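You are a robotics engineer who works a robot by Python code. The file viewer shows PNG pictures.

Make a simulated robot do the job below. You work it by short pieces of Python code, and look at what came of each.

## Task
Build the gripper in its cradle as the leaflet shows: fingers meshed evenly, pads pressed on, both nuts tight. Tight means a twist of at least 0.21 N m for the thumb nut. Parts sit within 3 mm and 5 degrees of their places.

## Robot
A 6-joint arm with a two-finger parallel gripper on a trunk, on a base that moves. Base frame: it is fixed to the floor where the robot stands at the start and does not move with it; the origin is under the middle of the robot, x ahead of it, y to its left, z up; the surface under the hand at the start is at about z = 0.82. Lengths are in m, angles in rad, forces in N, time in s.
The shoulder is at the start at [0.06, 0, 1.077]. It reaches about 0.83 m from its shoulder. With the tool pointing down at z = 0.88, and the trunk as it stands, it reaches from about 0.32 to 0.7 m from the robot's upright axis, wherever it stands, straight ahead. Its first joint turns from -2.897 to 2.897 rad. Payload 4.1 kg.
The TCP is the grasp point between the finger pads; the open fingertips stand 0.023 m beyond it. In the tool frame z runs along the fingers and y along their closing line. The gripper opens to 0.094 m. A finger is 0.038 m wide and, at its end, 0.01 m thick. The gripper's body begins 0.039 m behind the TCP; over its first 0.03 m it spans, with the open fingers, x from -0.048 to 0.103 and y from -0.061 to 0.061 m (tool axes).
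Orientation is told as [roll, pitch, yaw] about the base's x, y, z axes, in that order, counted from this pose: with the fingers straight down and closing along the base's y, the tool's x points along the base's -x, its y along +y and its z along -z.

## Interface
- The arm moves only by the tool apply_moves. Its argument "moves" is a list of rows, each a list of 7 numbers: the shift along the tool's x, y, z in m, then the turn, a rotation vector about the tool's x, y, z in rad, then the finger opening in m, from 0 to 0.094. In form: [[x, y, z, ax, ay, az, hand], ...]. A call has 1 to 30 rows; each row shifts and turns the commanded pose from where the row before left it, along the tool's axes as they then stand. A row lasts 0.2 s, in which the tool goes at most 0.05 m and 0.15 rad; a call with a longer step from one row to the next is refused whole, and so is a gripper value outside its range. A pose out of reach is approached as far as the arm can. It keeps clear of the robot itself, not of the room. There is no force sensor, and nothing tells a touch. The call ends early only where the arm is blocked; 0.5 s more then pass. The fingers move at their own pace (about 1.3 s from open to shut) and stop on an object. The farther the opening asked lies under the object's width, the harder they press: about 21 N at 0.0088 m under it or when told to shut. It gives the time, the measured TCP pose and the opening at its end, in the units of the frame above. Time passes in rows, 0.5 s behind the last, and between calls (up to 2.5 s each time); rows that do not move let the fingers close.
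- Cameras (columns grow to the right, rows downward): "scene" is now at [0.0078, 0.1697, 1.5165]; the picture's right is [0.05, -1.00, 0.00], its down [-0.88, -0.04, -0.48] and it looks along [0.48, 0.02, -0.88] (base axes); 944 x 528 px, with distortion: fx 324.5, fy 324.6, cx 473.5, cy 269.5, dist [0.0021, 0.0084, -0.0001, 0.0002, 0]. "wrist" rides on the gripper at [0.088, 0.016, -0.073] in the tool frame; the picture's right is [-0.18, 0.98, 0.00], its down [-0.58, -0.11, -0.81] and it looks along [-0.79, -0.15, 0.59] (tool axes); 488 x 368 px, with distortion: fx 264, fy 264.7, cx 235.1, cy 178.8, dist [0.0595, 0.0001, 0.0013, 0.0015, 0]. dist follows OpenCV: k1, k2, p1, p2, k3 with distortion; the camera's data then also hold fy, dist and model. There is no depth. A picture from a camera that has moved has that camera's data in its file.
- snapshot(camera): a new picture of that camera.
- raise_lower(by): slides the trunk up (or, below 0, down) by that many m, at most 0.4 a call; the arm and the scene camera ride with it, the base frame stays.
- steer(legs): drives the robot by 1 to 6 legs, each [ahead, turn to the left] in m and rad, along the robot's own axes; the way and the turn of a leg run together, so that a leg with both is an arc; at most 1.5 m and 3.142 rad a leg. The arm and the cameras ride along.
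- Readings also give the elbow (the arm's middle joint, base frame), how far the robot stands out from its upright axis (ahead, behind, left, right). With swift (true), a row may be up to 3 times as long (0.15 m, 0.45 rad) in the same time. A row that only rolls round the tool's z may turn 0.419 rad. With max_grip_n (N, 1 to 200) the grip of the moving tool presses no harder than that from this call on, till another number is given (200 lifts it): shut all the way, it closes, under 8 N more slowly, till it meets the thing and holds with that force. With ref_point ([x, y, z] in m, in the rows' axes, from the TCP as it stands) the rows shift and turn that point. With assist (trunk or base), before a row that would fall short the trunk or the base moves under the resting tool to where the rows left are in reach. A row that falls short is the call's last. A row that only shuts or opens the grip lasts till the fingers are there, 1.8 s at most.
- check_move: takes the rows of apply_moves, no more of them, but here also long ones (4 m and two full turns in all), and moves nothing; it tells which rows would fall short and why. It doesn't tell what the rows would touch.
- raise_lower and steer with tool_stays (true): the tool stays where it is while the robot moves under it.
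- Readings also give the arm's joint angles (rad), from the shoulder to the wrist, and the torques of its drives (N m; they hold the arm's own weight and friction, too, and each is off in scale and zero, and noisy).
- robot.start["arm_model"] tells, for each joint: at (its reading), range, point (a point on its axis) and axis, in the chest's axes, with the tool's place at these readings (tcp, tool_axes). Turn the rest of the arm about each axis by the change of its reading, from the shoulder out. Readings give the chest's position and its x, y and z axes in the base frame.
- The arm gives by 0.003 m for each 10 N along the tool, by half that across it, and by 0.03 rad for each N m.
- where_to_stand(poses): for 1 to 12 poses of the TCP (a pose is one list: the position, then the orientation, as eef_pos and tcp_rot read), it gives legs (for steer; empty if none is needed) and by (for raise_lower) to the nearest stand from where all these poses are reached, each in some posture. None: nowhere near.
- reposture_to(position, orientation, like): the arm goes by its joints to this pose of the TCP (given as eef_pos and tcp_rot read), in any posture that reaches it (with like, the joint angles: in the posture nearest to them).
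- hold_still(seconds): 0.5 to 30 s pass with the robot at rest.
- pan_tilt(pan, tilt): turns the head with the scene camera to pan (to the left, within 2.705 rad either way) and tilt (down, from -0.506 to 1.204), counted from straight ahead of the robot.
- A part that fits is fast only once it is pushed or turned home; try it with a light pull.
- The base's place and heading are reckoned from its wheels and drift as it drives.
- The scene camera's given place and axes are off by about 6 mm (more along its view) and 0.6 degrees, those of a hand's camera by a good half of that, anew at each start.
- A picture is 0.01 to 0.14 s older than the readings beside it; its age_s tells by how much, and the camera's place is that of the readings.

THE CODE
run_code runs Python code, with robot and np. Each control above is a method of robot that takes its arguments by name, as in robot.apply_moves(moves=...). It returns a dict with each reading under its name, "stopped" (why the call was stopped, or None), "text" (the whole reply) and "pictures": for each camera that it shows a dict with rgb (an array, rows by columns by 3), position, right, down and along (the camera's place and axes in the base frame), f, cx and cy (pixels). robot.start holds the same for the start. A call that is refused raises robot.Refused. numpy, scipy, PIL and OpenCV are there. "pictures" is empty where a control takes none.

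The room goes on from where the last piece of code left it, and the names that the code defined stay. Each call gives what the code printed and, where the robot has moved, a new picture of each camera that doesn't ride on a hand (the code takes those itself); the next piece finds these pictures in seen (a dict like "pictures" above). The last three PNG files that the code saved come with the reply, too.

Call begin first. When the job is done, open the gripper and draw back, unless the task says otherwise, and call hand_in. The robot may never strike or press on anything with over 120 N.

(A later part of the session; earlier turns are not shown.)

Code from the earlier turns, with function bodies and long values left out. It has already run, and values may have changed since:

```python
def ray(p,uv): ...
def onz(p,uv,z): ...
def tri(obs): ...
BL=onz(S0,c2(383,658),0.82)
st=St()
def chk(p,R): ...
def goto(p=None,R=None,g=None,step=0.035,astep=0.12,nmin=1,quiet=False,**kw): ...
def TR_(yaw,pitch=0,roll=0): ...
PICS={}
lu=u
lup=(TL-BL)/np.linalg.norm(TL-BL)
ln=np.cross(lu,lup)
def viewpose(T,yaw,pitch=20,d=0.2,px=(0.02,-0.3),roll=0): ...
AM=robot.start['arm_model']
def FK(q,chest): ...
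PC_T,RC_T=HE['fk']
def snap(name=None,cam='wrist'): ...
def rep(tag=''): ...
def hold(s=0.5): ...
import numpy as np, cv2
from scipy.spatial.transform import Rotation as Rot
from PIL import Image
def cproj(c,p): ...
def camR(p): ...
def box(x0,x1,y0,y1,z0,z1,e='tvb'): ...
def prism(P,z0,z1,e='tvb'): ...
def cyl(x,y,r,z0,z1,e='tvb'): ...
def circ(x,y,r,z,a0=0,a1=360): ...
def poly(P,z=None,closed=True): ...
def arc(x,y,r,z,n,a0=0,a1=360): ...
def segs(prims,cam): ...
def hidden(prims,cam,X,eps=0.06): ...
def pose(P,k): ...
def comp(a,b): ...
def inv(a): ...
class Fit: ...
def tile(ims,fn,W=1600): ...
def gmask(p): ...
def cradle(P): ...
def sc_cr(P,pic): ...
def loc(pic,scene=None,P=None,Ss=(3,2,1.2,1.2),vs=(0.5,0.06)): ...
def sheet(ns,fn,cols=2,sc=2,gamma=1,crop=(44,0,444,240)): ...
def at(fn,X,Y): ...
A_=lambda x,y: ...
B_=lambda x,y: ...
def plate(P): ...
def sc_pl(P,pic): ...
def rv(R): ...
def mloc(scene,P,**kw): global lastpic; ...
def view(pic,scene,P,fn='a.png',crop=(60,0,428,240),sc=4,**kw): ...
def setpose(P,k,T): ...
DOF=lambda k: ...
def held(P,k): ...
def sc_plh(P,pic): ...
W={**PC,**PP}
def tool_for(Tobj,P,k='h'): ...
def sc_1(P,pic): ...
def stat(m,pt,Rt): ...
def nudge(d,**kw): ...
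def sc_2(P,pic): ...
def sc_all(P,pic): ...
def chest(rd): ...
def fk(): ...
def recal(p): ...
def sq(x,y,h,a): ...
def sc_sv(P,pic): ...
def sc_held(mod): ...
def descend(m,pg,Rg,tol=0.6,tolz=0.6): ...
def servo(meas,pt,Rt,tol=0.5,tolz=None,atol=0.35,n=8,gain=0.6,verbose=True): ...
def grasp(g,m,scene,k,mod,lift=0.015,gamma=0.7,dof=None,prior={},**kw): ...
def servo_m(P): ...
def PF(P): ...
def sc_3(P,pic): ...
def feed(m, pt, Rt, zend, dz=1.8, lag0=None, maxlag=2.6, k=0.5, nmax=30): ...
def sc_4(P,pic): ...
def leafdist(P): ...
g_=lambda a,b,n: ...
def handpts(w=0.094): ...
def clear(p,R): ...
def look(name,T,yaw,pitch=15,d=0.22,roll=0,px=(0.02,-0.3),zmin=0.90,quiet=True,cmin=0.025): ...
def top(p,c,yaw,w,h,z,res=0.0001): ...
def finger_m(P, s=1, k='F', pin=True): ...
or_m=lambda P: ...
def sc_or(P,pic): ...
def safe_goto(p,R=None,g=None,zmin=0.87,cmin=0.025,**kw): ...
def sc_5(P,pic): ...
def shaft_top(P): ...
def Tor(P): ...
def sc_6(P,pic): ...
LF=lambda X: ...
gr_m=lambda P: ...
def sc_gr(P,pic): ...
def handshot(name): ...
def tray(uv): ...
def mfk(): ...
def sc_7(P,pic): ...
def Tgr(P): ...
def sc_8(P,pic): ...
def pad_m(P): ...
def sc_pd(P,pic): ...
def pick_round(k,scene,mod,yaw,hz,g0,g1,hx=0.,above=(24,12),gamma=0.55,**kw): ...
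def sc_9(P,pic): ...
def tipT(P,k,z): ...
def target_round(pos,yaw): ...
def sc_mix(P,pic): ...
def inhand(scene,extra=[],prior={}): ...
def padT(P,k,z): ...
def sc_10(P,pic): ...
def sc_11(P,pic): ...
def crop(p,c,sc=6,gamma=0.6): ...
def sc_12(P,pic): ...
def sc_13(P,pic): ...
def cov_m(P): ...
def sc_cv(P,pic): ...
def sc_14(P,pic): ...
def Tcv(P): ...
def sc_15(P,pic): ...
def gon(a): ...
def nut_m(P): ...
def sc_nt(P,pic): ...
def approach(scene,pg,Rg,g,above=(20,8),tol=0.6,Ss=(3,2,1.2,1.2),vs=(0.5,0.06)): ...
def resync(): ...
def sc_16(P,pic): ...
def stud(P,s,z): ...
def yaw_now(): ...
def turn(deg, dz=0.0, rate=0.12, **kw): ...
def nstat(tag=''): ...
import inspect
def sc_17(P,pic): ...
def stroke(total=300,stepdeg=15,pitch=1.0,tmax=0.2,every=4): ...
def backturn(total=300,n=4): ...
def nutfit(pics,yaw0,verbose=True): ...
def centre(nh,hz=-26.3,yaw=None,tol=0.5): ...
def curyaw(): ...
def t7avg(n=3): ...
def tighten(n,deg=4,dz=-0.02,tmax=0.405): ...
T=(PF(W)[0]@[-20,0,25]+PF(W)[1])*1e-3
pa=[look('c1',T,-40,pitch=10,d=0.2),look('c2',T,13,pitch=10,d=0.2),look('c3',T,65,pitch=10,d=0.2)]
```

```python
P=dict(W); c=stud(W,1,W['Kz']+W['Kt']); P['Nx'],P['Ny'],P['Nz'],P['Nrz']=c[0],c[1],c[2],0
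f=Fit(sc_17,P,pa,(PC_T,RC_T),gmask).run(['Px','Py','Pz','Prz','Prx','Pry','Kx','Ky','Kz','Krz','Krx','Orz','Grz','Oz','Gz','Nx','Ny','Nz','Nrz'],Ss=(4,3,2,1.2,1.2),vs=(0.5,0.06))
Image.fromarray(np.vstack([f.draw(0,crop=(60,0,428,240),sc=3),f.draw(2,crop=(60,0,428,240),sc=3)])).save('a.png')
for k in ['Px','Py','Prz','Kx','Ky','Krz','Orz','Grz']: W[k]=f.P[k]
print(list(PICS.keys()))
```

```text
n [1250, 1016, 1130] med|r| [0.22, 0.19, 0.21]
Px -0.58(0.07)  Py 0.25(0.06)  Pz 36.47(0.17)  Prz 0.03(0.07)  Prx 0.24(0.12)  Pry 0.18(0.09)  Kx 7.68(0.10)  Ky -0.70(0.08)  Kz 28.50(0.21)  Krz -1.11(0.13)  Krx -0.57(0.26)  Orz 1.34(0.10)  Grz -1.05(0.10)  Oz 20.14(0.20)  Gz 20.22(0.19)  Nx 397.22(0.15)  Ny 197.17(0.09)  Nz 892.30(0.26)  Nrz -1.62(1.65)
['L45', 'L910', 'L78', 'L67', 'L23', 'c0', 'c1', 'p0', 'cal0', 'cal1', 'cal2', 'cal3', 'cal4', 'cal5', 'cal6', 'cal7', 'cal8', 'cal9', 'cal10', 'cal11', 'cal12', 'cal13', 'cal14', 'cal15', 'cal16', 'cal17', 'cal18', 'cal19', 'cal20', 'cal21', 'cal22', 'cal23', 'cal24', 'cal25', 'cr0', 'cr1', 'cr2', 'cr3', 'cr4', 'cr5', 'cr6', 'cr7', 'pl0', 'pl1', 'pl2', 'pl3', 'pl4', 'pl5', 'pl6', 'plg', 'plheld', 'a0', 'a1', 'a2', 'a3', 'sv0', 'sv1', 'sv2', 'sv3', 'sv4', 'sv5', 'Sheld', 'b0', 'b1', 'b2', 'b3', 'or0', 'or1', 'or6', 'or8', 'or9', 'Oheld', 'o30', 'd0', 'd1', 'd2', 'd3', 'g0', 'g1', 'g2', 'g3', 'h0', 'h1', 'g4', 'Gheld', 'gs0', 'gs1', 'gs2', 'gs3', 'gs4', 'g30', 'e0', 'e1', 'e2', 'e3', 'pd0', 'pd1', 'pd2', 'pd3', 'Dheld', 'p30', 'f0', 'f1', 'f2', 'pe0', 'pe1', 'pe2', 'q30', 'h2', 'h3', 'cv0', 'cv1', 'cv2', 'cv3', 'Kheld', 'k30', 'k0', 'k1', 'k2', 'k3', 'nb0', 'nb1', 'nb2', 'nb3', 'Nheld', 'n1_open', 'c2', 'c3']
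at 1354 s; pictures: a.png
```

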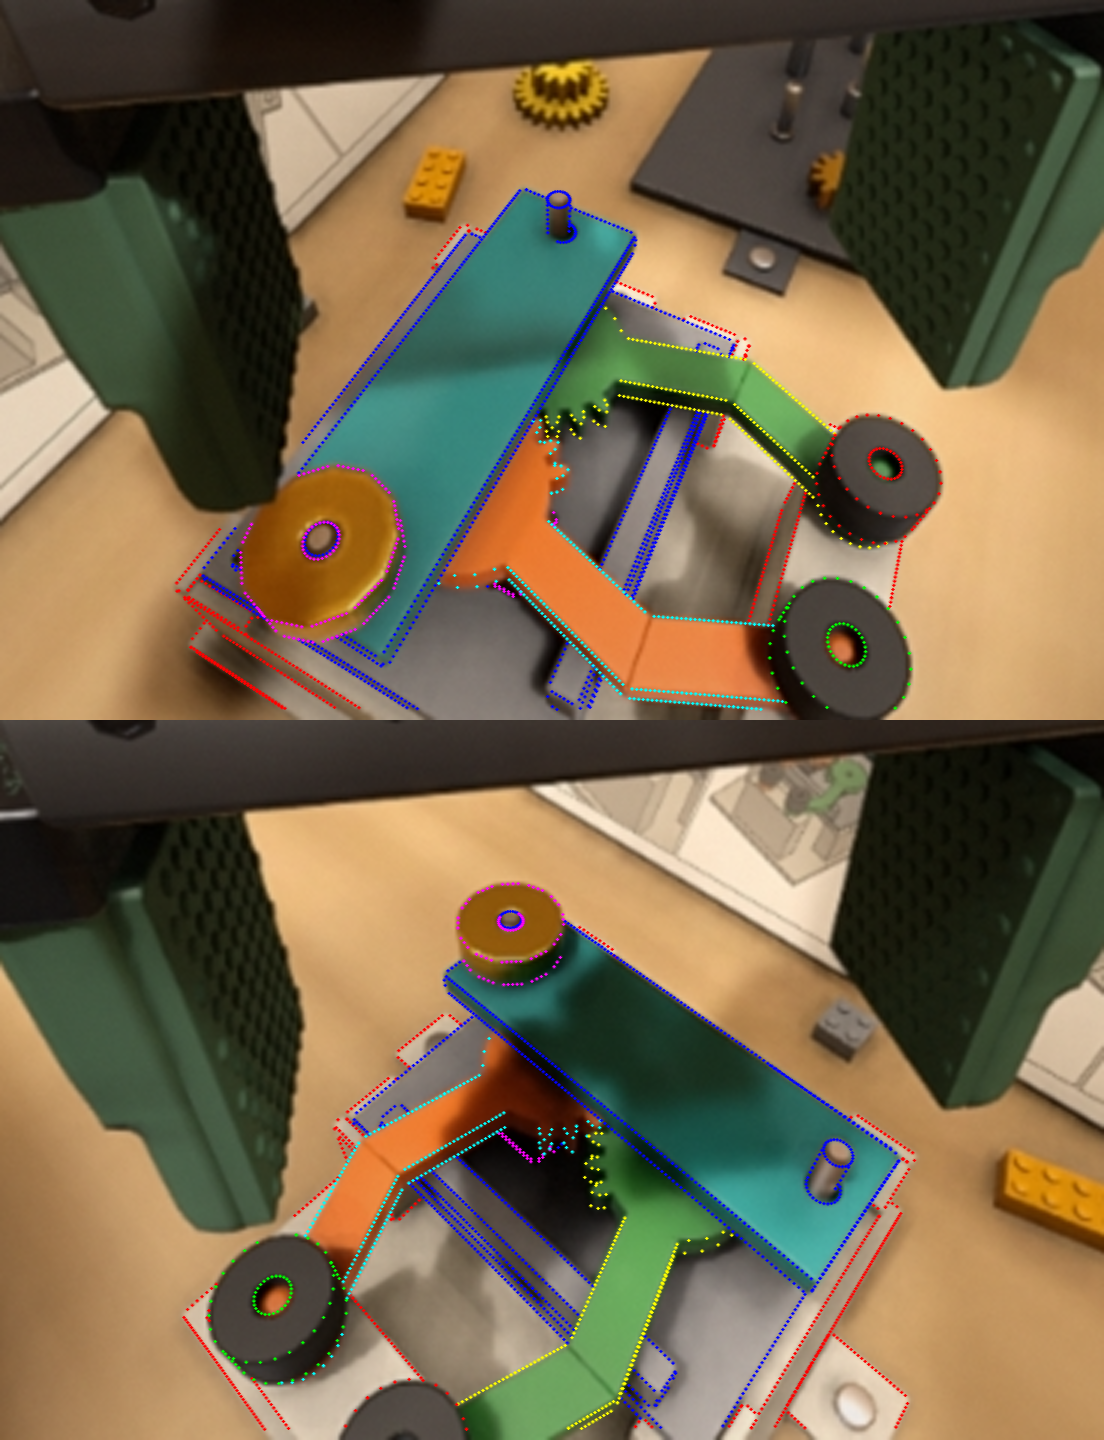

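```python
for k,v in AM.items(): print(k,np.round(np.array(v),4).tolist() if k!='range' else v)
safe_goto(st.p+[-0.02,0,0.06])
safe_goto([0.36,0.30,1.02],TR_(30))
TA=np.array([0.63,0.43,0.826])
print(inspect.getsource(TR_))
p1=look('na0',TA,20,pitch=15,d=0.36,quiet=False)
p2=look('na1',TA,0,pitch=15,d=0.30,quiet=False)
sheet(['na0','na1'],'a.png',cols=1,sc=3,crop=(0,0,488,300))
```

```text
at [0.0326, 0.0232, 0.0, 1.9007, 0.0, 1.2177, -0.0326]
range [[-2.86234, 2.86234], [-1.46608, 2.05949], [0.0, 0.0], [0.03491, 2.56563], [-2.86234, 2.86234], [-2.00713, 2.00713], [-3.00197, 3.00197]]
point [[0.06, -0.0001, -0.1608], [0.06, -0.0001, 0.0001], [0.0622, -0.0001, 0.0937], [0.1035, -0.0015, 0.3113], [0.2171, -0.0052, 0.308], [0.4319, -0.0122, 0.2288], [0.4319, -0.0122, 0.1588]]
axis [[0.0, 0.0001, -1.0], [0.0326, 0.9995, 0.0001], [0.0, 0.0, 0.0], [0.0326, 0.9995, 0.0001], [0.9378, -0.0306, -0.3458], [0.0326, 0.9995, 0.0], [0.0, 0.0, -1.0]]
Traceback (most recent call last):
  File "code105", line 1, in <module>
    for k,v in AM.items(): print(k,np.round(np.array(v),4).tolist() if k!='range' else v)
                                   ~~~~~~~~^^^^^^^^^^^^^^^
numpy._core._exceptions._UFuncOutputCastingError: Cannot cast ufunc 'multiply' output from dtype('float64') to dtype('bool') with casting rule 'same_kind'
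at 1354 s; pictures: none, as the robot has not moved
```

```python
print({k:v for k,v in AM.items() if k not in('at','range','point','axis')})
safe_goto(st.p+[-0.02,0,0.06])
safe_goto([0.36,0.30,1.02],TR_(30))
TA=np.array([0.63,0.43,0.826])
p1=look('na0',TA,20,pitch=15,d=0.36,quiet=False)
p2=look('na1',TA,0,pitch=15,d=0.30,quiet=False)
sheet(['na0','na1'],'a.png',cols=1,sc=3,crop=(0,0,488,300))
```

```text
{'slides': [False, False, False, False, False, False, False], 'tcp': [0.4319, -0.0122, 0.0518], 'tool_axes': [[-1.0, 0.0, 0.0], [0.0, 1.0, 0.0], [0.0, 0.0, -1.0]]}
na0 would fall short: row 1 (row 1: the arm is stretched; short by 0.056 m and 0.087 rad; no clear posture reaches
na1 would fall short: row 1 (row 1: the arm is stretched; short by 0.069 m and 0.157 rad; no clear posture reaches
Traceback (most recent call last):
  File "code106", line 7, in <module>
    sheet(['na0','na1'],'a.png',cols=1,sc=3,crop=(0,0,488,300))
    ~~~~~^^^^^^^^^^^^^^^^^^^^^^^^^^^^^^^^^^^^^^^^^^^^^^^^^^^^^^
  File "code19", line 12, in sheet
    Image.fromarray(np.vstack([np.hstack(ims[i:i+cols]) for i in range(0,len(ims),cols)])).save(fn)
                    ~~~~~~~~~^^^^^^^^^^^^^^^^^^^^^^^^^^^^^^^^^^^^^^^^^^^^^^^^^^^^^^^^^^^^
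ValueError: need at least one array to concatenate
at 1357 s; pictures: scene
```

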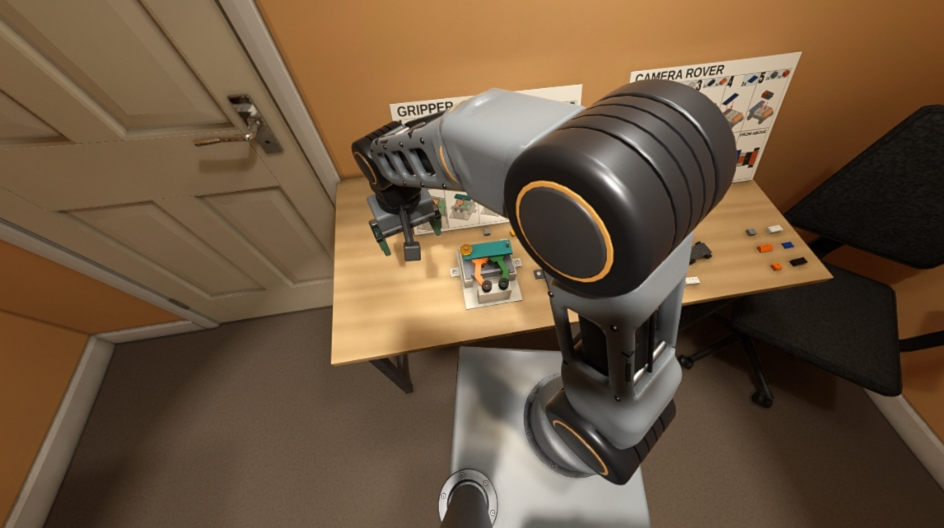

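```python
for yaw,pitch,d in [(20,0,0.36),(0,0,0.3),(-10,-10,0.3),(-25,0,0.28),(10,-15,0.25)]:
    p,R=viewpose(TA,yaw,pitch,d); print(yaw,pitch,d,np.round(p,3),np.round(R[:,2],2),chk(p,R)[:60],np.round(clear(p,R),3))
p1=look('na0',TA,20,pitch=0,d=0.36,quiet=False)
p2=look('na1',TA,0,pitch=0,d=0.30,quiet=False)
sheet(['na0','na1'],'a.png',cols=1,sc=3,crop=(0,0,488,300))
```

```text
20 0 0.36 [0.508 0.401 1.042] [ 0.  0. -1.] every row is in reach [0.045 1.019]
0 0 0.3 [0.541 0.439 0.994] [ 0.  0. -1.] every row is in reach [0.013 0.971]
-10 -10 0.3 [0.516 0.46  0.976] [ 0.17 -0.03 -0.98] every row is in reach [0.048 0.95 ]
-25 0 0.28 [0.563 0.47  0.978] [ 0.  0. -1.] would fall short: row 1 (row 1: the arm is stretched; short  [0.027 0.955]
10 -15 0.25 [0.54  0.419 0.934] [ 0.25  0.04 -0.97] every row is in reach [0.005 0.907]
na0 fk [0.5053 0.3995 1.0432] err [-2.6 -1.6  1.4] rot [ 0.18 -0.2  -0.12] w 0.0901 q [-0.731, 0.857, 0.0, 0.92, 0.0, 1.36, 0.384] tq [0.17, -20.25, 0.32, -7.53, 0.05, -0.04, 0.07]
na1 would fall short: row 1 (row 1: the arm is stretched; short by 0.005 m and 0.017 rad; the last pose is in reac
at 1360 s; pictures: scene, a.png
```

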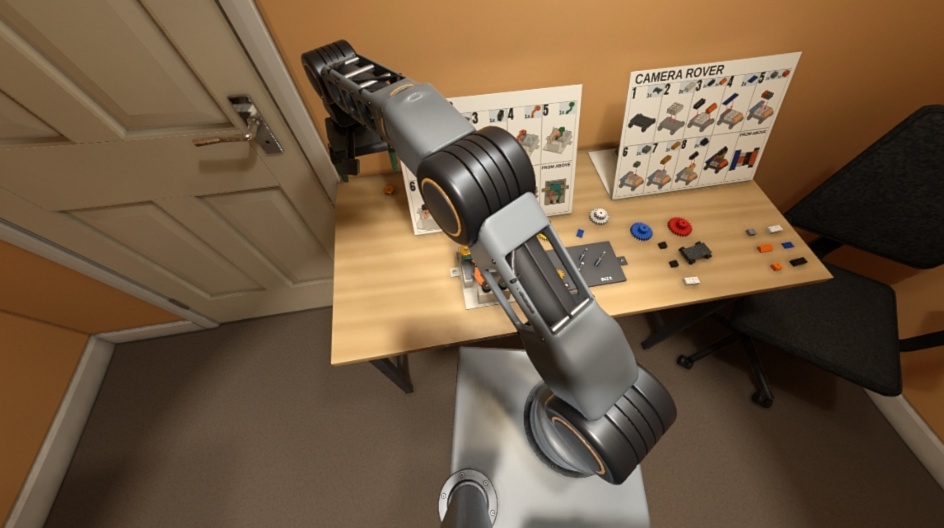

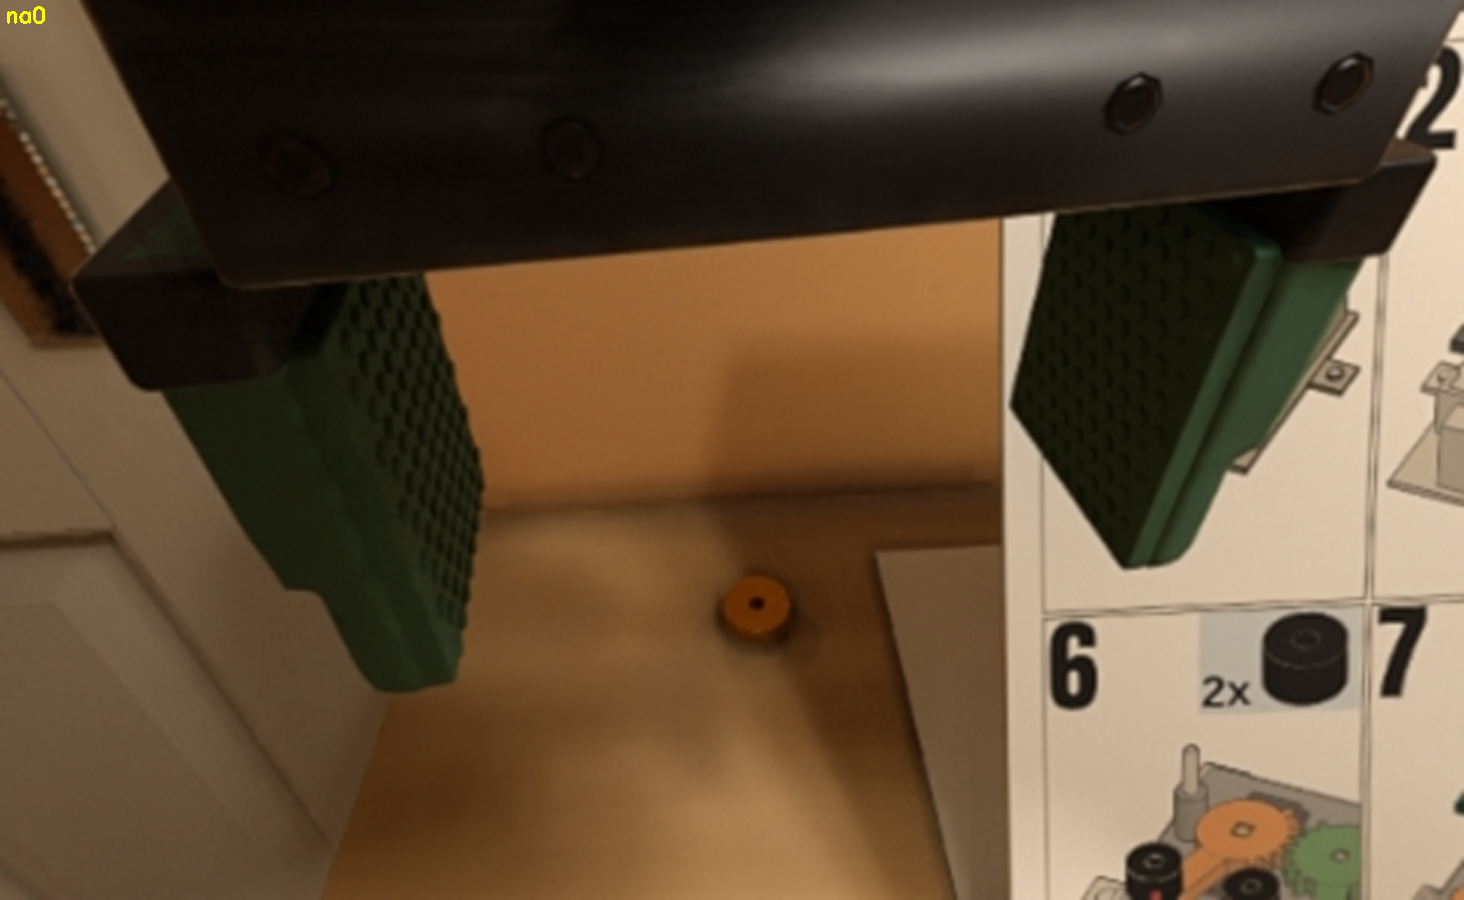

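```python
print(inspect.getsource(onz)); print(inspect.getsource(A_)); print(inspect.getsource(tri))
for nm,(x,y,z) in dict(nut=(756,603,0.8324),sheet=(877,552,0.822),sheet2=(950,890,0.822),wall1=(500,512,0.82),wall2=(980,487,0.82),tl1=(388,705,.82),tl2=(325,895,.82)).items():
    a=A_(x,y); print(nm,a, np.round(onz(PICS[a[0]],a[1],z),4) if True else '')
```

```text
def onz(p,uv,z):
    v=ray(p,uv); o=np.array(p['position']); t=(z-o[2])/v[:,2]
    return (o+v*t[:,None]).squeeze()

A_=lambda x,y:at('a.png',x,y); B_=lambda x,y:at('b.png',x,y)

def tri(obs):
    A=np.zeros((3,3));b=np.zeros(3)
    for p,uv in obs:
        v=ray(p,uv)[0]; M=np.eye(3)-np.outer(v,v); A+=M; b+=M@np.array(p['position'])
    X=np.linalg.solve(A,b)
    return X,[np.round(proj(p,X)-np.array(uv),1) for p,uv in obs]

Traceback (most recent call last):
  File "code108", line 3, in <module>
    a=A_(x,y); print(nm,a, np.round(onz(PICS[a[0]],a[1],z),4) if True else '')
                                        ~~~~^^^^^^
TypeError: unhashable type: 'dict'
at 1360 s; pictures: none, as the robot has not moved
```

```python
for nm,(x,y,z) in dict(nut=(756,603,0.8324),sheet=(877,552,0.822),sheet2=(950,890,0.822),wall1=(500,512,0.82),wall2=(980,487,0.82),tl1=(388,705,.82),tl2=(325,895,.82)).items():
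    a=A_(x,y); print(nm,np.round(onz(a[0],a[1],z),4))
resync()
safe_goto([0.46,0.44,1.02],TR_(0,-5))
p2=look('na1',TA,-10,pitch=-10,d=0.31,quiet=False)
sheet(['na1'],'a.png',cols=1,sc=3,crop=(0,0,488,300))
```

```text
nut [0.6278 0.4256 0.8324]
sheet [0.672  0.3758 0.822 ]
sheet2 [0.5387 0.3477 0.822 ]
wall1 [0.6706 0.5613 0.82  ]
wall2 [0.7243 0.3257 0.82  ]
tl1 [0.5697 0.5614 0.82  ]
tl2 [0.5082 0.5461 0.82  ]
resync [-2.6 -1.6  1.4] [ 0.18 -0.2  -0.12]
na1 fk [0.511  0.4637 0.9832] err [1.5 1.9 0.6] rot [-0.02 -0.11 -0.28] w 0.0901 q [-0.84, 1.08, 0.0, 0.7, -0.157, 1.272, 1.059] tq [0.06, -21.82, 0.45, -7.53, -0.12, -0.13, 0.08]
at 1363 s; pictures: scene, a.png
```

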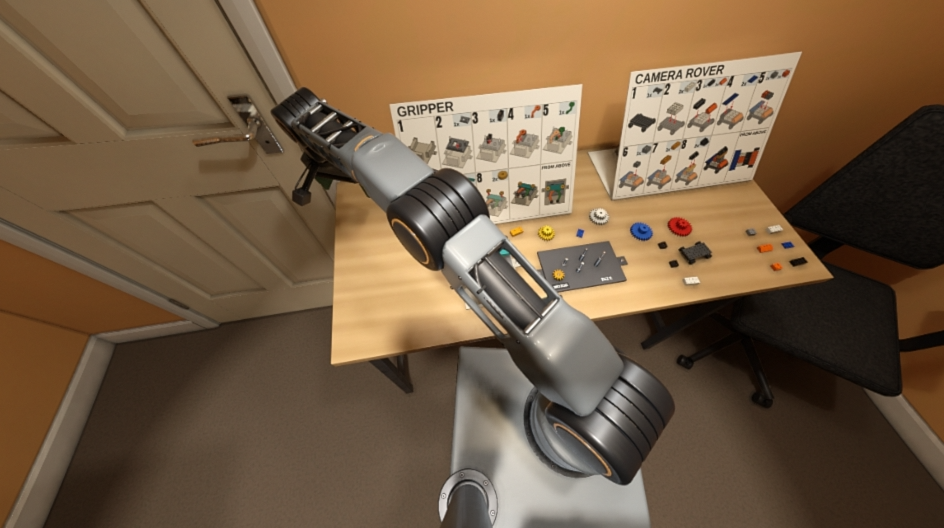

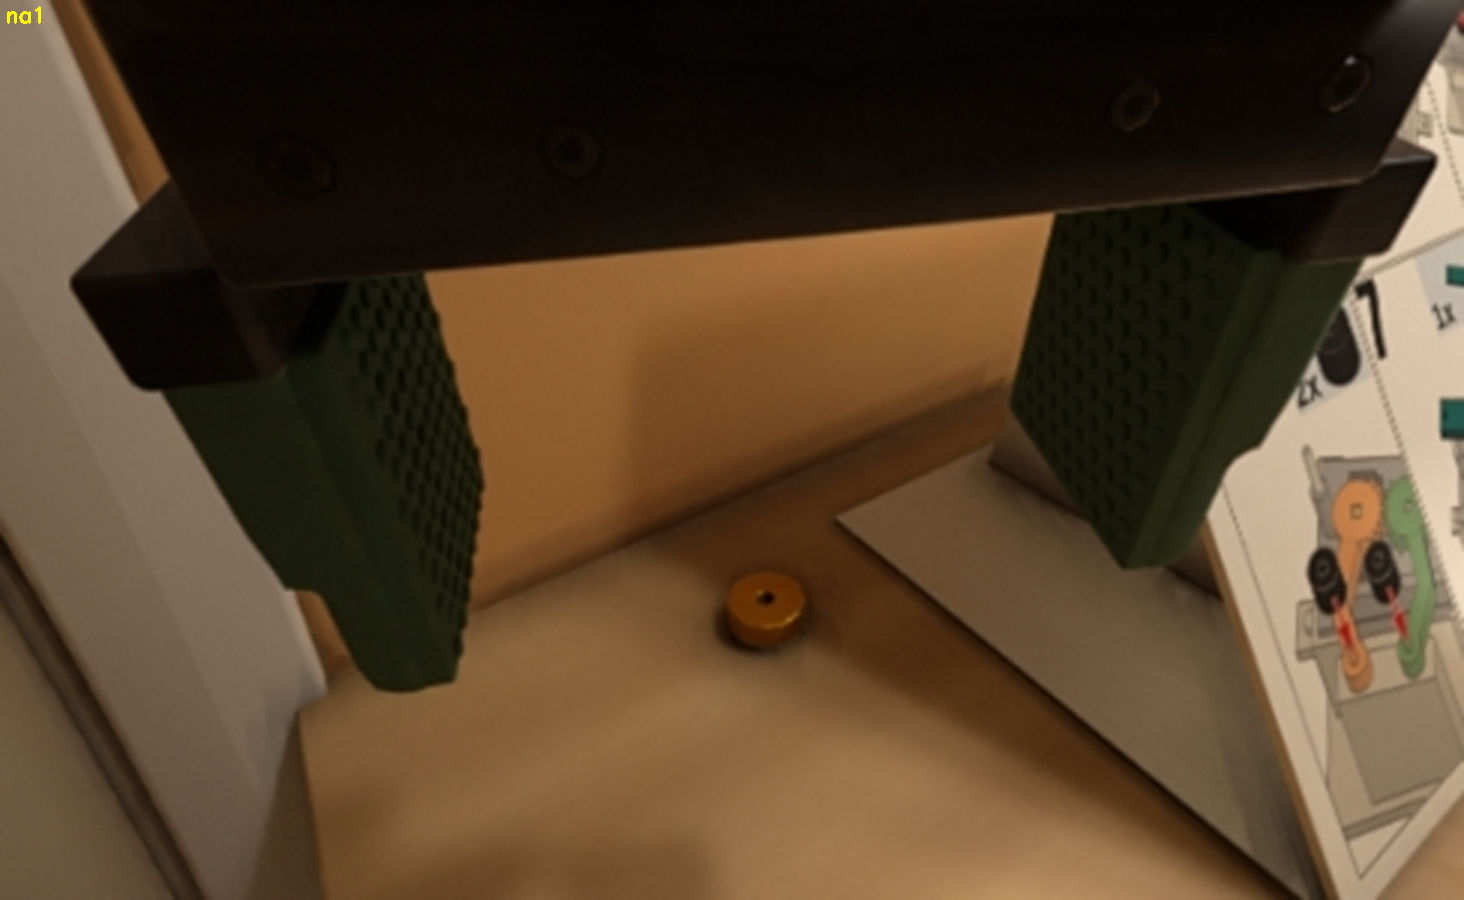

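```python
def px3(x,y): return np.array([488-(x+.5)/3-.5,300-(y+.5)/3-.5])
print(A_(765,597)[1],px3(765,597))
pa0,pa1=PICS['na0'],PICS['na1']
print('nut',tri([(pa0,px3(756,603)),(pa1,px3(765,597))]))
print('sheet',tri([(pa0,px3(877,552)),(pa1,px3(836,518))]))
def plane(p,a,b):
    n=np.cross(ray(p,px3(*a))[0],ray(p,px3(*b))[0]); n/=np.linalg.norm(n); return n,n@p['position']
n0,d0=plane(pa0,(1002,220),(1010,895)); n1,d1=plane(pa1,(1215,520),(1337,895))
uT=np.array([np.cos(np.radians(12.5)),np.sin(np.radians(12.5)),0]); vT=np.array([-uT[1],uT[0],0])
for z in (0.82,0.9,1.0,1.086):
    X=np.linalg.solve([n0,n1,[0,0,1]],[d0,d1,z]); print('edge',np.round(X,4),'u %.4f v %.4f'%(X@uT,X@vT), 'old',np.round(BL+lup*(z-.82)/lup[2],4))
for nm,(x,y,z) in dict(strut=(990,462,0.822),strut2=(1222,600,.822),wall1=(480,608,0.82),wall2=(900,430,0.82),tcorner=(300,712,.82),sheetf=(1290,890,.822)).items():
    X=onz(pa1,px3(x,y),z); print(nm,np.round(X,4),'u %.4f v %.4f'%(X@uT,X@vT))
sp=seen['scene']; print({k:v for k,v in sp.items() if k!='rgb'})
```

```text
(232.33333333333334, 100.33333333333334) [232.3333 100.3333]
nut (array([0.6285, 0.4259, 0.8325]), [array([0.2, 0.6]), array([-0.4, -0.5])])
sheet (array([0.6738, 0.3759, 0.8204]), [array([0.1, 0.2]), array([-0.2, -0.2])])
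edge [0.4825 0.3331 0.82  ] u 0.5432 v 0.2208 old [0.4868 0.3438 0.82  ]
edge [0.5239 0.3438 0.9   ] u 0.5859 v 0.2222 old [0.5304 0.3532 0.9   ]
edge [0.5756 0.3571 1.    ] u 0.6392 v 0.2240 old [0.5848 0.3651 1.    ]
edge [0.6201 0.3686 1.086 ] u 0.6851 v 0.2256 old [0.6316 0.3753 1.086 ]
strut [0.6819 0.2916 0.822 ] u 0.7289 v 0.1371
strut2 [0.5755 0.2687 0.822 ] u 0.6200 v 0.1378
wall1 [0.6801 0.5242 0.82  ] u 0.7775 v 0.3646
wall2 [0.7268 0.3141 0.82  ] u 0.7776 v 0.1493
tcorner [0.6548 0.5814 0.82  ] u 0.7651 v 0.4259
sheetf [0.4958 0.3368 0.822 ] u 0.5569 v 0.2215
{'position': array([0.0079, 0.1698, 1.5165]), 'right': array([ 0.0456, -0.999 ,  0.0002]), 'down': array([-0.8763, -0.0401, -0.4801]), 'along': array([ 0.4796,  0.0217, -0.8772]), 'f': 324.5, 'cx': 473.5, 'cy': 269.5, 'fy': 324.6, 'dist': array([ 0.0021,  0.0084, -0.0001,  0.0002,  0.    ]), 'model': 'radial', 'age_s': 0.121}
at 1363 s; pictures: none, as the robot has not moved
```

```python
from scipy.optimize import least_squares
BL=np.array([0.4825,0.3331,0.82])+0.003*vT; lup=np.array([0.6201,0.3686,1.086])-np.array([0.4825,0.3331,0.82]); lup/=np.linalg.norm(lup); ln=np.cross(lu,lup); ln/=np.linalg.norm(ln)
def chain(q,ch):
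    # returns transforms after each joint
    Ts=[];R=np.eye(3);t=np.zeros(3)
    for j in range(7):
        a=np.array(AM['axis'][j])
        if a.any():
            Q=Rot.from_rotvec(a/np.linalg.norm(a)*(q[j]-AM['at'][j])).as_matrix(); o=np.array(AM['point'][j])
            t=t+R@(o-Q@o); R=R@Q
        Ts.append((R.copy(),t+np.array(ch)))
    return Ts
def IK(p,R,q0,ch=None):
    ch=chest(st.last) if ch is None else ch
    idx=[0,1,3,4,5,6]
    def res(x):
        q=np.zeros(7);q[idx]=x; pp,RR=FK(q,ch); return np.r_[(pp-p)*5,Rot.from_matrix(RR@R.T).as_rotvec()]
    lo=np.array(AM['range'])[idx,0];hi=np.array(AM['range'])[idx,1]; lo[2]=0.3
    s=least_squares(res,np.clip(np.array(q0)[idx],lo+1e-3,hi-1e-3),bounds=(lo,hi)); q=np.zeros(7);q[idx]=s.x
    return q,np.abs(s.fun).max()
def armcaps(q,ch=None):
    ch=chest(st.last) if ch is None else ch
    Ts=chain(q,ch); P=lambda j,x:Ts[j][0]@np.array(x)+Ts[j][1]
    el=P(3,AM['point'][3]);f0=P(3,AM['point'][4]);wr=P(4,AM['point'][5]);ax=Ts[4][0]@np.array(AM['axis'][5])
    C=[(el+(f0-el)*s,0.07) for s in g_(0,1,5)]+[(f0+(wr-f0)*s,0.058-0.012*s) for s in g_(0,1,10)]+[(wr+ax*s,0.048) for s in g_(-.02,.02,3)]
    return np.array([c[0] for c in C]),np.array([c[1] for c in C])
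def handpts2(w):
    h=w/2+0.015
    return np.array([(x,y,z) for x in(-.018,0,.018) for y in (-h,h) for z in g_(-.04,.023,6)]+[(x,y,z) for x in g_(-.027,.027,3) for y in g_(-.05,.05,7) for z in g_(-.039,-.11,6)]+[(-.048,y,z) for y in g_(-.025,.025,3) for z in g_(-.039,-.11,4)]+[(x,y,z) for x in g_(.03,.108,5) for y in g_(-.012,.042,3) for z in g_(-.05,-.10,3)]+[(.045*np.cos(a),.045*np.sin(a),z) for a in g_(0,6.28,13) for z in g_(-.11,-.177,6)])
def clear2(p,R,w,q0=None,ch=None):
    q,e=IK(p,R,st.last['joint angles'] if q0 is None else q0,ch)
    H=handpts2(w)@R.T+p; C,r=armcaps(q,ch)
    body=H[36:]
    return dict(q=q,err=e,leafH=leafdist(H).min(),leafA=(leafdist(C)-r).min(),wall=min((0.776-H@uT).min(),(0.776-C@uT-r).min()),door=min((0.43-H@vT).min(),(0.43-C@vT-r).min()),zf=H[:36,2].min()-0.8194,zb=min(body[:,2].min(),(C[:,2]-r).min())-0.8194)
def tiltR(psi,th):
    # tool z points outward along azimuth psi, th from straight down; camera on the far/top side
    a=np.array([np.cos(np.radians(psi)),np.sin(np.radians(psi)),0]);t=np.radians(th)
    z=a*np.sin(t)-np.array([0,0,1])*np.cos(t); x=a*np.cos(t)+np.array([0,0,1])*np.sin(t)
    return np.c_[x,np.cross(z,x),z]
def tiltp(N,R,zc=0.002,back=0.0):
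    # lower fingertip corner zc above the table, under the nut's centre (back: toward the robot)
    a=R[:,2]*[1,1,0];a/=np.linalg.norm(a)
    return np.array([N[0],N[1],0.8194+zc])-a*back-R@[-0.018,0,0.023]
NA=np.array([0.6285,0.4259])
for th in (25,30,35,40,45):
    for psi in (20,12,5,-3,-10,-20):
        R=tiltR(psi,th);p=tiltp(NA,R)
        c=clear2(p,R,0.042,q0=[-0.8,1.1,0,0.7,-0.3,0.7,-2.2])
        print(th,psi,np.round(p,3),{k:(np.round(v,2).tolist() if k=='q' else round(float(v),3)) for k,v in c.items()})
```

```text
25 20 [0.635 0.428 0.85 ] {'q': [-0.67, 1.43, 0.0, 0.47, -0.18, 0.84, -2.72], 'err': 0.0, 'leafH': 0.003, 'leafA': -0.018, 'wall': -0.018, 'door': 0.094, 'zf': 0.002, 'zb': 0.046}
25 12 [0.635 0.427 0.85 ] {'q': [-0.69, 1.5, 0.0, 0.34, -0.25, 0.93, -2.55], 'err': 0.0, 'leafH': 0.013, 'leafA': -0.008, 'wall': -0.013, 'door': 0.085, 'zf': 0.002, 'zb': 0.046}
25 5 [0.635 0.426 0.85 ] {'q': [-0.7, 1.52, 0.0, 0.3, -0.3, 0.97, -2.41], 'err': 0.009, 'leafH': 0.02, 'leafA': -0.001, 'wall': -0.014, 'door': 0.079, 'zf': 0.002, 'zb': 0.046}
25 -3 [0.635 0.426 0.85 ] {'q': [-0.71, 1.52, 0.0, 0.3, -0.35, 1.0, -2.24], 'err': 0.022, 'leafH': 0.029, 'leafA': 0.006, 'wall': -0.013, 'door': 0.073, 'zf': 0.002, 'zb': 0.046}
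25 -10 [0.635 0.425 0.85 ] {'q': [-0.72, 1.52, 0.0, 0.3, -0.39, 1.03, -2.11], 'err': 0.035, 'leafH': 0.037, 'leafA': 0.011, 'wall': -0.011, 'door': 0.069, 'zf': 0.002, 'zb': 0.046}
25 -20 [0.635 0.424 0.85 ] {'q': [-0.73, 1.52, 0.0, 0.3, -0.43, 1.08, -1.92], 'err': 0.056, 'leafH': 0.046, 'leafA': 0.017, 'wall': -0.007, 'door': 0.064, 'zf': 0.002, 'zb': 0.046}
30 20 [0.632 0.427 0.85 ] {'q': [-0.68, 1.32, 0.0, 0.71, -0.28, 0.63, -2.62], 'err': 0.0, 'leafH': 0.002, 'leafA': -0.017, 'wall': -0.007, 'door': 0.097, 'zf': 0.002, 'zb': 0.041}
30 12 [0.632 0.427 0.85 ] {'q': [-0.7, 1.35, 0.0, 0.65, -0.37, 0.71, -2.42], 'err': 0.0, 'leafH': 0.013, 'leafA': -0.005, 'wall': -0.003, 'door': 0.086, 'zf': 0.002, 'zb': 0.041}
30 5 [0.633 0.426 0.85 ] {'q': [-0.71, 1.39, 0.0, 0.56, -0.42, 0.8, -2.28], 'err': 0.0, 'leafH': 0.021, 'leafA': 0.006, 'wall': -0.003, 'door': 0.077, 'zf': 0.002, 'zb': 0.041}
30 -3 [0.633 0.426 0.85 ] {'q': [-0.73, 1.49, 0.0, 0.37, -0.45, 0.94, -2.16], 'err': 0.0, 'leafH': 0.031, 'leafA': 0.017, 'wall': -0.003, 'door': 0.065, 'zf': 0.002, 'zb': 0.041}
30 -10 [0.633 0.425 0.85 ] {'q': [-0.74, 1.53, 0.0, 0.3, -0.48, 1.01, -2.04], 'err': 0.014, 'leafH': 0.039, 'leafA': 0.024, 'wall': -0.001, 'door': 0.059, 'zf': 0.002, 'zb': 0.041}
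30 -20 [0.632 0.425 0.85 ] {'q': [-0.75, 1.53, 0.0, 0.3, -0.52, 1.07, -1.86], 'err': 0.041, 'leafH': 0.044, 'leafA': 0.031, 'wall': 0.003, 'door': 0.054, 'zf': 0.002, 'zb': 0.041}
35 20 [0.63  0.426 0.851] {'q': [-0.69, 1.25, 0.0, 0.86, -0.43, 0.48, -2.47], 'err': 0.0, 'leafH': 0.002, 'leafA': -0.013, 'wall': 0.004, 'door': 0.1, 'zf': 0.002, 'zb': 0.036}
35 12 [0.63  0.426 0.851] {'q': [-0.71, 1.28, 0.0, 0.8, -0.54, 0.57, -2.26], 'err': 0.0, 'leafH': 0.013, 'leafA': 0.001, 'wall': 0.009, 'door': 0.089, 'zf': 0.002, 'zb': 0.036}
35 5 [0.63  0.426 0.851] {'q': [-0.73, 1.32, 0.0, 0.73, -0.59, 0.67, -2.11], 'err': 0.0, 'leafH': 0.022, 'leafA': 0.013, 'wall': 0.008, 'door': 0.077, 'zf': 0.002, 'zb': 0.036}
35 -3 [0.63  0.426 0.851] {'q': [-0.74, 1.39, 0.0, 0.6, -0.61, 0.8, -1.99], 'err': 0.0, 'leafH': 0.032, 'leafA': 0.026, 'wall': 0.008, 'door': 0.064, 'zf': 0.002, 'zb': 0.036}
35 -10 [0.63  0.426 0.851] {'q': [-0.76, 1.49, 0.0, 0.4, -0.6, 0.95, -1.93], 'err': 0.0, 'leafH': 0.039, 'leafA': 0.036, 'wall': 0.009, 'door': 0.052, 'zf': 0.002, 'zb': 0.036}
35 -20 [0.63  0.425 0.851] {'q': [-0.77, 1.54, 0.0, 0.3, -0.62, 1.06, -1.79], 'err': 0.027, 'leafH': 0.044, 'leafA': 0.044, 'wall': 0.012, 'door': 0.044, 'zf': 0.002, 'zb': 0.036}
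40 20 [0.628 0.426 0.851] {'q': [-0.7, 1.21, 0.0, 0.97, -0.67, 0.36, -2.23], 'err': 0.0, 'leafH': 0.004, 'leafA': -0.006, 'wall': 0.016, 'door': 0.101, 'zf': 0.002, 'zb': 0.03}
40 12 [0.628 0.426 0.851] {'q': [-0.72, 1.24, 0.0, 0.92, -0.77, 0.47, -2.02], 'err': 0.0, 'leafH': 0.012, 'leafA': 0.009, 'wall': 0.021, 'door': 0.092, 'zf': 0.002, 'zb': 0.03}
40 5 [0.628 0.426 0.851] {'q': [-0.74, 1.28, 0.0, 0.84, -0.79, 0.58, -1.91], 'err': 0.0, 'leafH': 0.022, 'leafA': 0.021, 'wall': 0.019, 'door': 0.079, 'zf': 0.002, 'zb': 0.03}
40 -3 [0.628 0.426 0.851] {'q': [-0.76, 1.34, 0.0, 0.73, -0.79, 0.72, -1.82], 'err': 0.0, 'leafH': 0.032, 'leafA': 0.035, 'wall': 0.019, 'door': 0.063, 'zf': 0.002, 'zb': 0.03}
40 -10 [0.628 0.426 0.851] {'q': [-0.77, 1.42, 0.0, 0.57, -0.76, 0.86, -1.77], 'err': 0.0, 'leafH': 0.037, 'leafA': 0.046, 'wall': 0.02, 'door': 0.049, 'zf': 0.002, 'zb': 0.03}
40 -20 [0.628 0.426 0.851] {'q': [-0.79, 1.55, 0.0, 0.3, -0.73, 1.06, -1.72], 'err': 0.016, 'leafH': 0.046, 'leafA': 0.057, 'wall': 0.022, 'door': 0.035, 'zf': 0.002, 'zb': 0.03}
45 20 [0.625 0.425 0.85 ] {'q': [-0.71, 1.19, 0.0, 1.06, -1.08, 0.28, -1.82], 'err': 0.0, 'leafH': 0.001, 'leafA': 0.003, 'wall': 0.028, 'door': 0.102, 'zf': 0.002, 'zb': 0.025}
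45 12 [0.625 0.425 0.85 ] {'q': [-0.73, 1.22, 0.0, 1.0, -1.07, 0.41, -1.72], 'err': 0.0, 'leafH': 0.013, 'leafA': 0.018, 'wall': 0.033, 'door': 0.098, 'zf': 0.002, 'zb': 0.025}
45 5 [0.625 0.426 0.85 ] {'q': [-0.76, 1.25, 0.0, 0.93, -1.04, 0.53, -1.66], 'err': 0.0, 'leafH': 0.021, 'leafA': 0.031, 'wall': 0.031, 'door': 0.082, 'zf': 0.002, 'zb': 0.025}
45 -3 [0.625 0.426 0.85 ] {'q': [-0.78, 1.31, 0.0, 0.81, -0.98, 0.68, -1.63], 'err': 0.0, 'leafH': 0.031, 'leafA': 0.044, 'wall': 0.031, 'door': 0.063, 'zf': 0.002, 'zb': 0.025}
45 -10 [0.625 0.427 0.85 ] {'q': [-0.79, 1.38, 0.0, 0.67, -0.92, 0.82, -1.61], 'err': 0.0, 'leafH': 0.037, 'leafA': 0.056, 'wall': 0.031, 'door': 0.047, 'zf': 0.002, 'zb': 0.025}
45 -20 [0.625 0.427 0.85 ] {'q': [-0.81, 1.57, 0.0, 0.3, -0.83, 1.06, -1.64], 'err': 0.008, 'leafH': 0.046, 'leafA': 0.069, 'wall': 0.029, 'door': 0.027, 'zf': 0.002, 'zb': 0.025}
at 1363 s; pictures: none, as the robot has not moved
```

```python
def clear3(p,R,w,q0):
    c=clear2(p,R,w,q0); return c
def sgo(p,R=None,g=None,lmin=0.015,wmin=0.015,zmin=0.004,zbmin=0.015,dry=False,**kw):
    R=st.R if R is None else R; p=np.array(p,float); w=max(st.last['gripper_width'],g or 0)
    t=chk(p,R)
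    if 'every row' not in t: raise RuntimeError(t)
    rv_=Rot.from_matrix(st.R.T@R).as_rotvec(); q=st.last['joint angles']; cs=[]
    for s in np.linspace(0.1,1,10):
        c=clear2(st.p+(p-st.p)*s,st.R@Rot.from_rotvec(rv_*s).as_matrix(),w,q); q=c['q']; cs.append([c['leafH'],c['leafA'],c['wall'],c['zf'],c['zb'],-c['err']])
    cs=np.array(cs).min(0); print('clear leafH,leafA,wall,zf,zb,err',np.round(cs,3),'q',np.round(q,2))
    if min(cs[:2])<lmin or cs[2]<wmin or cs[3]<zmin or cs[4]<zbmin or cs[5]<-0.003: raise RuntimeError('too close')
    if dry: return
    kw.setdefault('step',0.02);kw.setdefault('astep',0.08);kw.setdefault('quiet',True)
    return goto(p,R,g,**kw)
resync()
sgo([0.37,0.41,1.0],TR_(10),g=0.044)
sgo([0.35,0.41,1.0],TR_(95))
sgo([0.35,0.41,1.0],TR_(178))
Rn=tiltR(0,45)
sgo([0.47,0.45,0.94],Rn); hold(0.5); resync()
snap('na2'); sheet(['na2'],'a.png',cols=1,sc=3,crop=(0,0,488,300))
```

```text
resync [1.5 1.9 0.6] [-0.02 -0.11 -0.28]
clear leafH,leafA,wall,zf,zb,err [ 0.062  0.129  0.144  0.14   0.198 -0.   ] q [-0.92  0.59  0.    1.51  0.    1.04  0.75]
clear leafH,leafA,wall,zf,zb,err [ 0.151  0.206  0.267  0.158  0.22  -0.   ] q [-0.96  0.56  0.    1.57  0.    1.02 -0.7 ]
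clear leafH,leafA,wall,zf,zb,err [ 0.129  0.222  0.238  0.158  0.22  -0.   ] q [-0.96  0.56  0.    1.57  0.    1.02 -2.15]
clear leafH,leafA,wall,zf,zb,err [ 0.076  0.203  0.177  0.092  0.114 -0.   ] q [-1.01  0.83  0.    1.46 -1.13  0.72 -1.29]
resync [ 1.4 -1.8 -3.6] [-0.18  0.1   0.22]
at 1376 s; pictures: scene, a.png
```

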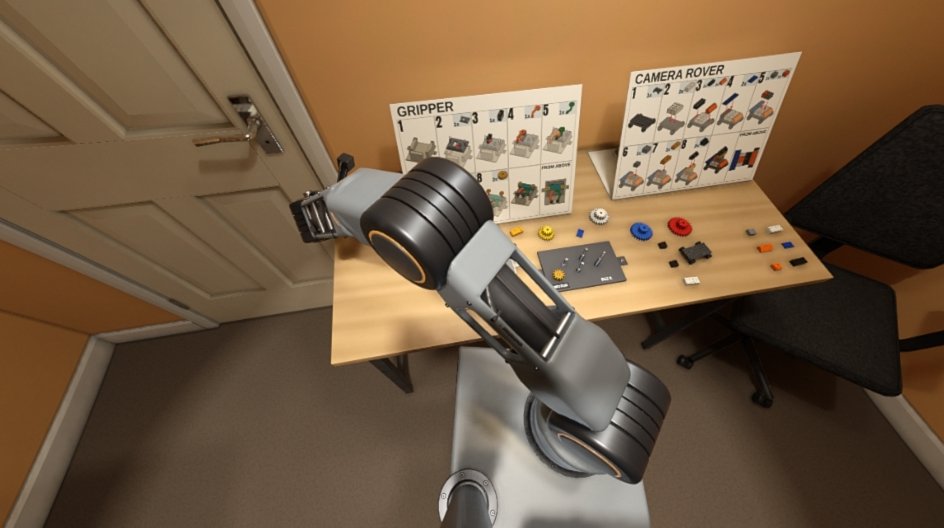

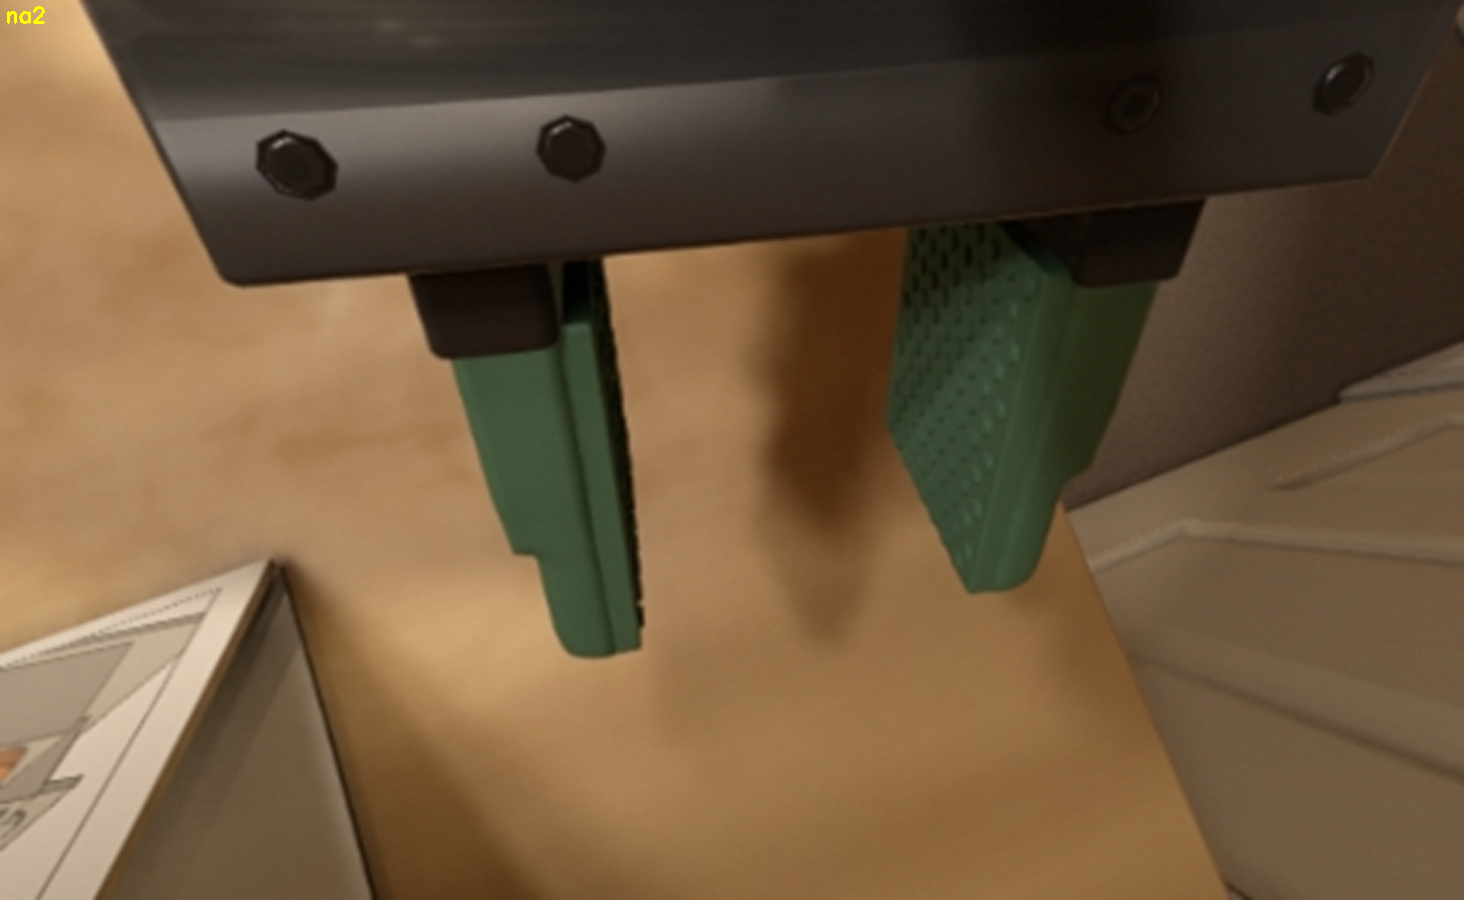

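```python
X=onz(PICS['na2'],px3(275,560),0.821); print('leaflet corner',X,X@uT,X@vT)
def tiltp(N,R,zc=0.002,back=0.0):
    a=R[:,2]*[1,1,0];a/=np.linalg.norm(a)
    return np.array([N[0],N[1],0.8194+zc])-a*back-R@[-0.0185,0,0.023]
pn=tiltp(NA,Rn); print(pn)
sgo(pn+[-0.06,0.005,0.035],Rn); hold(0.5); snap('na3')
sgo(pn+[-0.005,0,0.03],Rn,step=0.01); hold(0.7); snap('na4'); rep()
sheet(['na3','na4'],'a.png',cols=1,sc=3,crop=(0,0,488,300))
```

```text
leaflet corner [0.4848 0.3333 0.821 ] 0.5454656843743642 0.220431950195549
[0.6253 0.4259 0.8507]
clear leafH,leafA,wall,zf,zb,err [ 0.031  0.096  0.088  0.037  0.06  -0.   ] q [-0.85  1.06  0.    1.19 -1.13  0.63 -1.42]
clear leafH,leafA,wall,zf,zb,err [ 0.022  0.049  0.036  0.032  0.055 -0.   ] q [-0.77  1.2   0.    0.93 -0.99  0.63 -1.65]
 fk [0.6202 0.4256 0.8833] err [-0.1 -0.3  2.6] rot [-0.16  0.11 -0.28] w 0.044 q [-0.775, 1.199, 0.0, 0.93, -0.977, 0.644, -1.662] tq [0.08, -22.57, 0.25, -7.5, -0.55, -0.11, 0.06]
at 1381 s; pictures: scene, a.png
```

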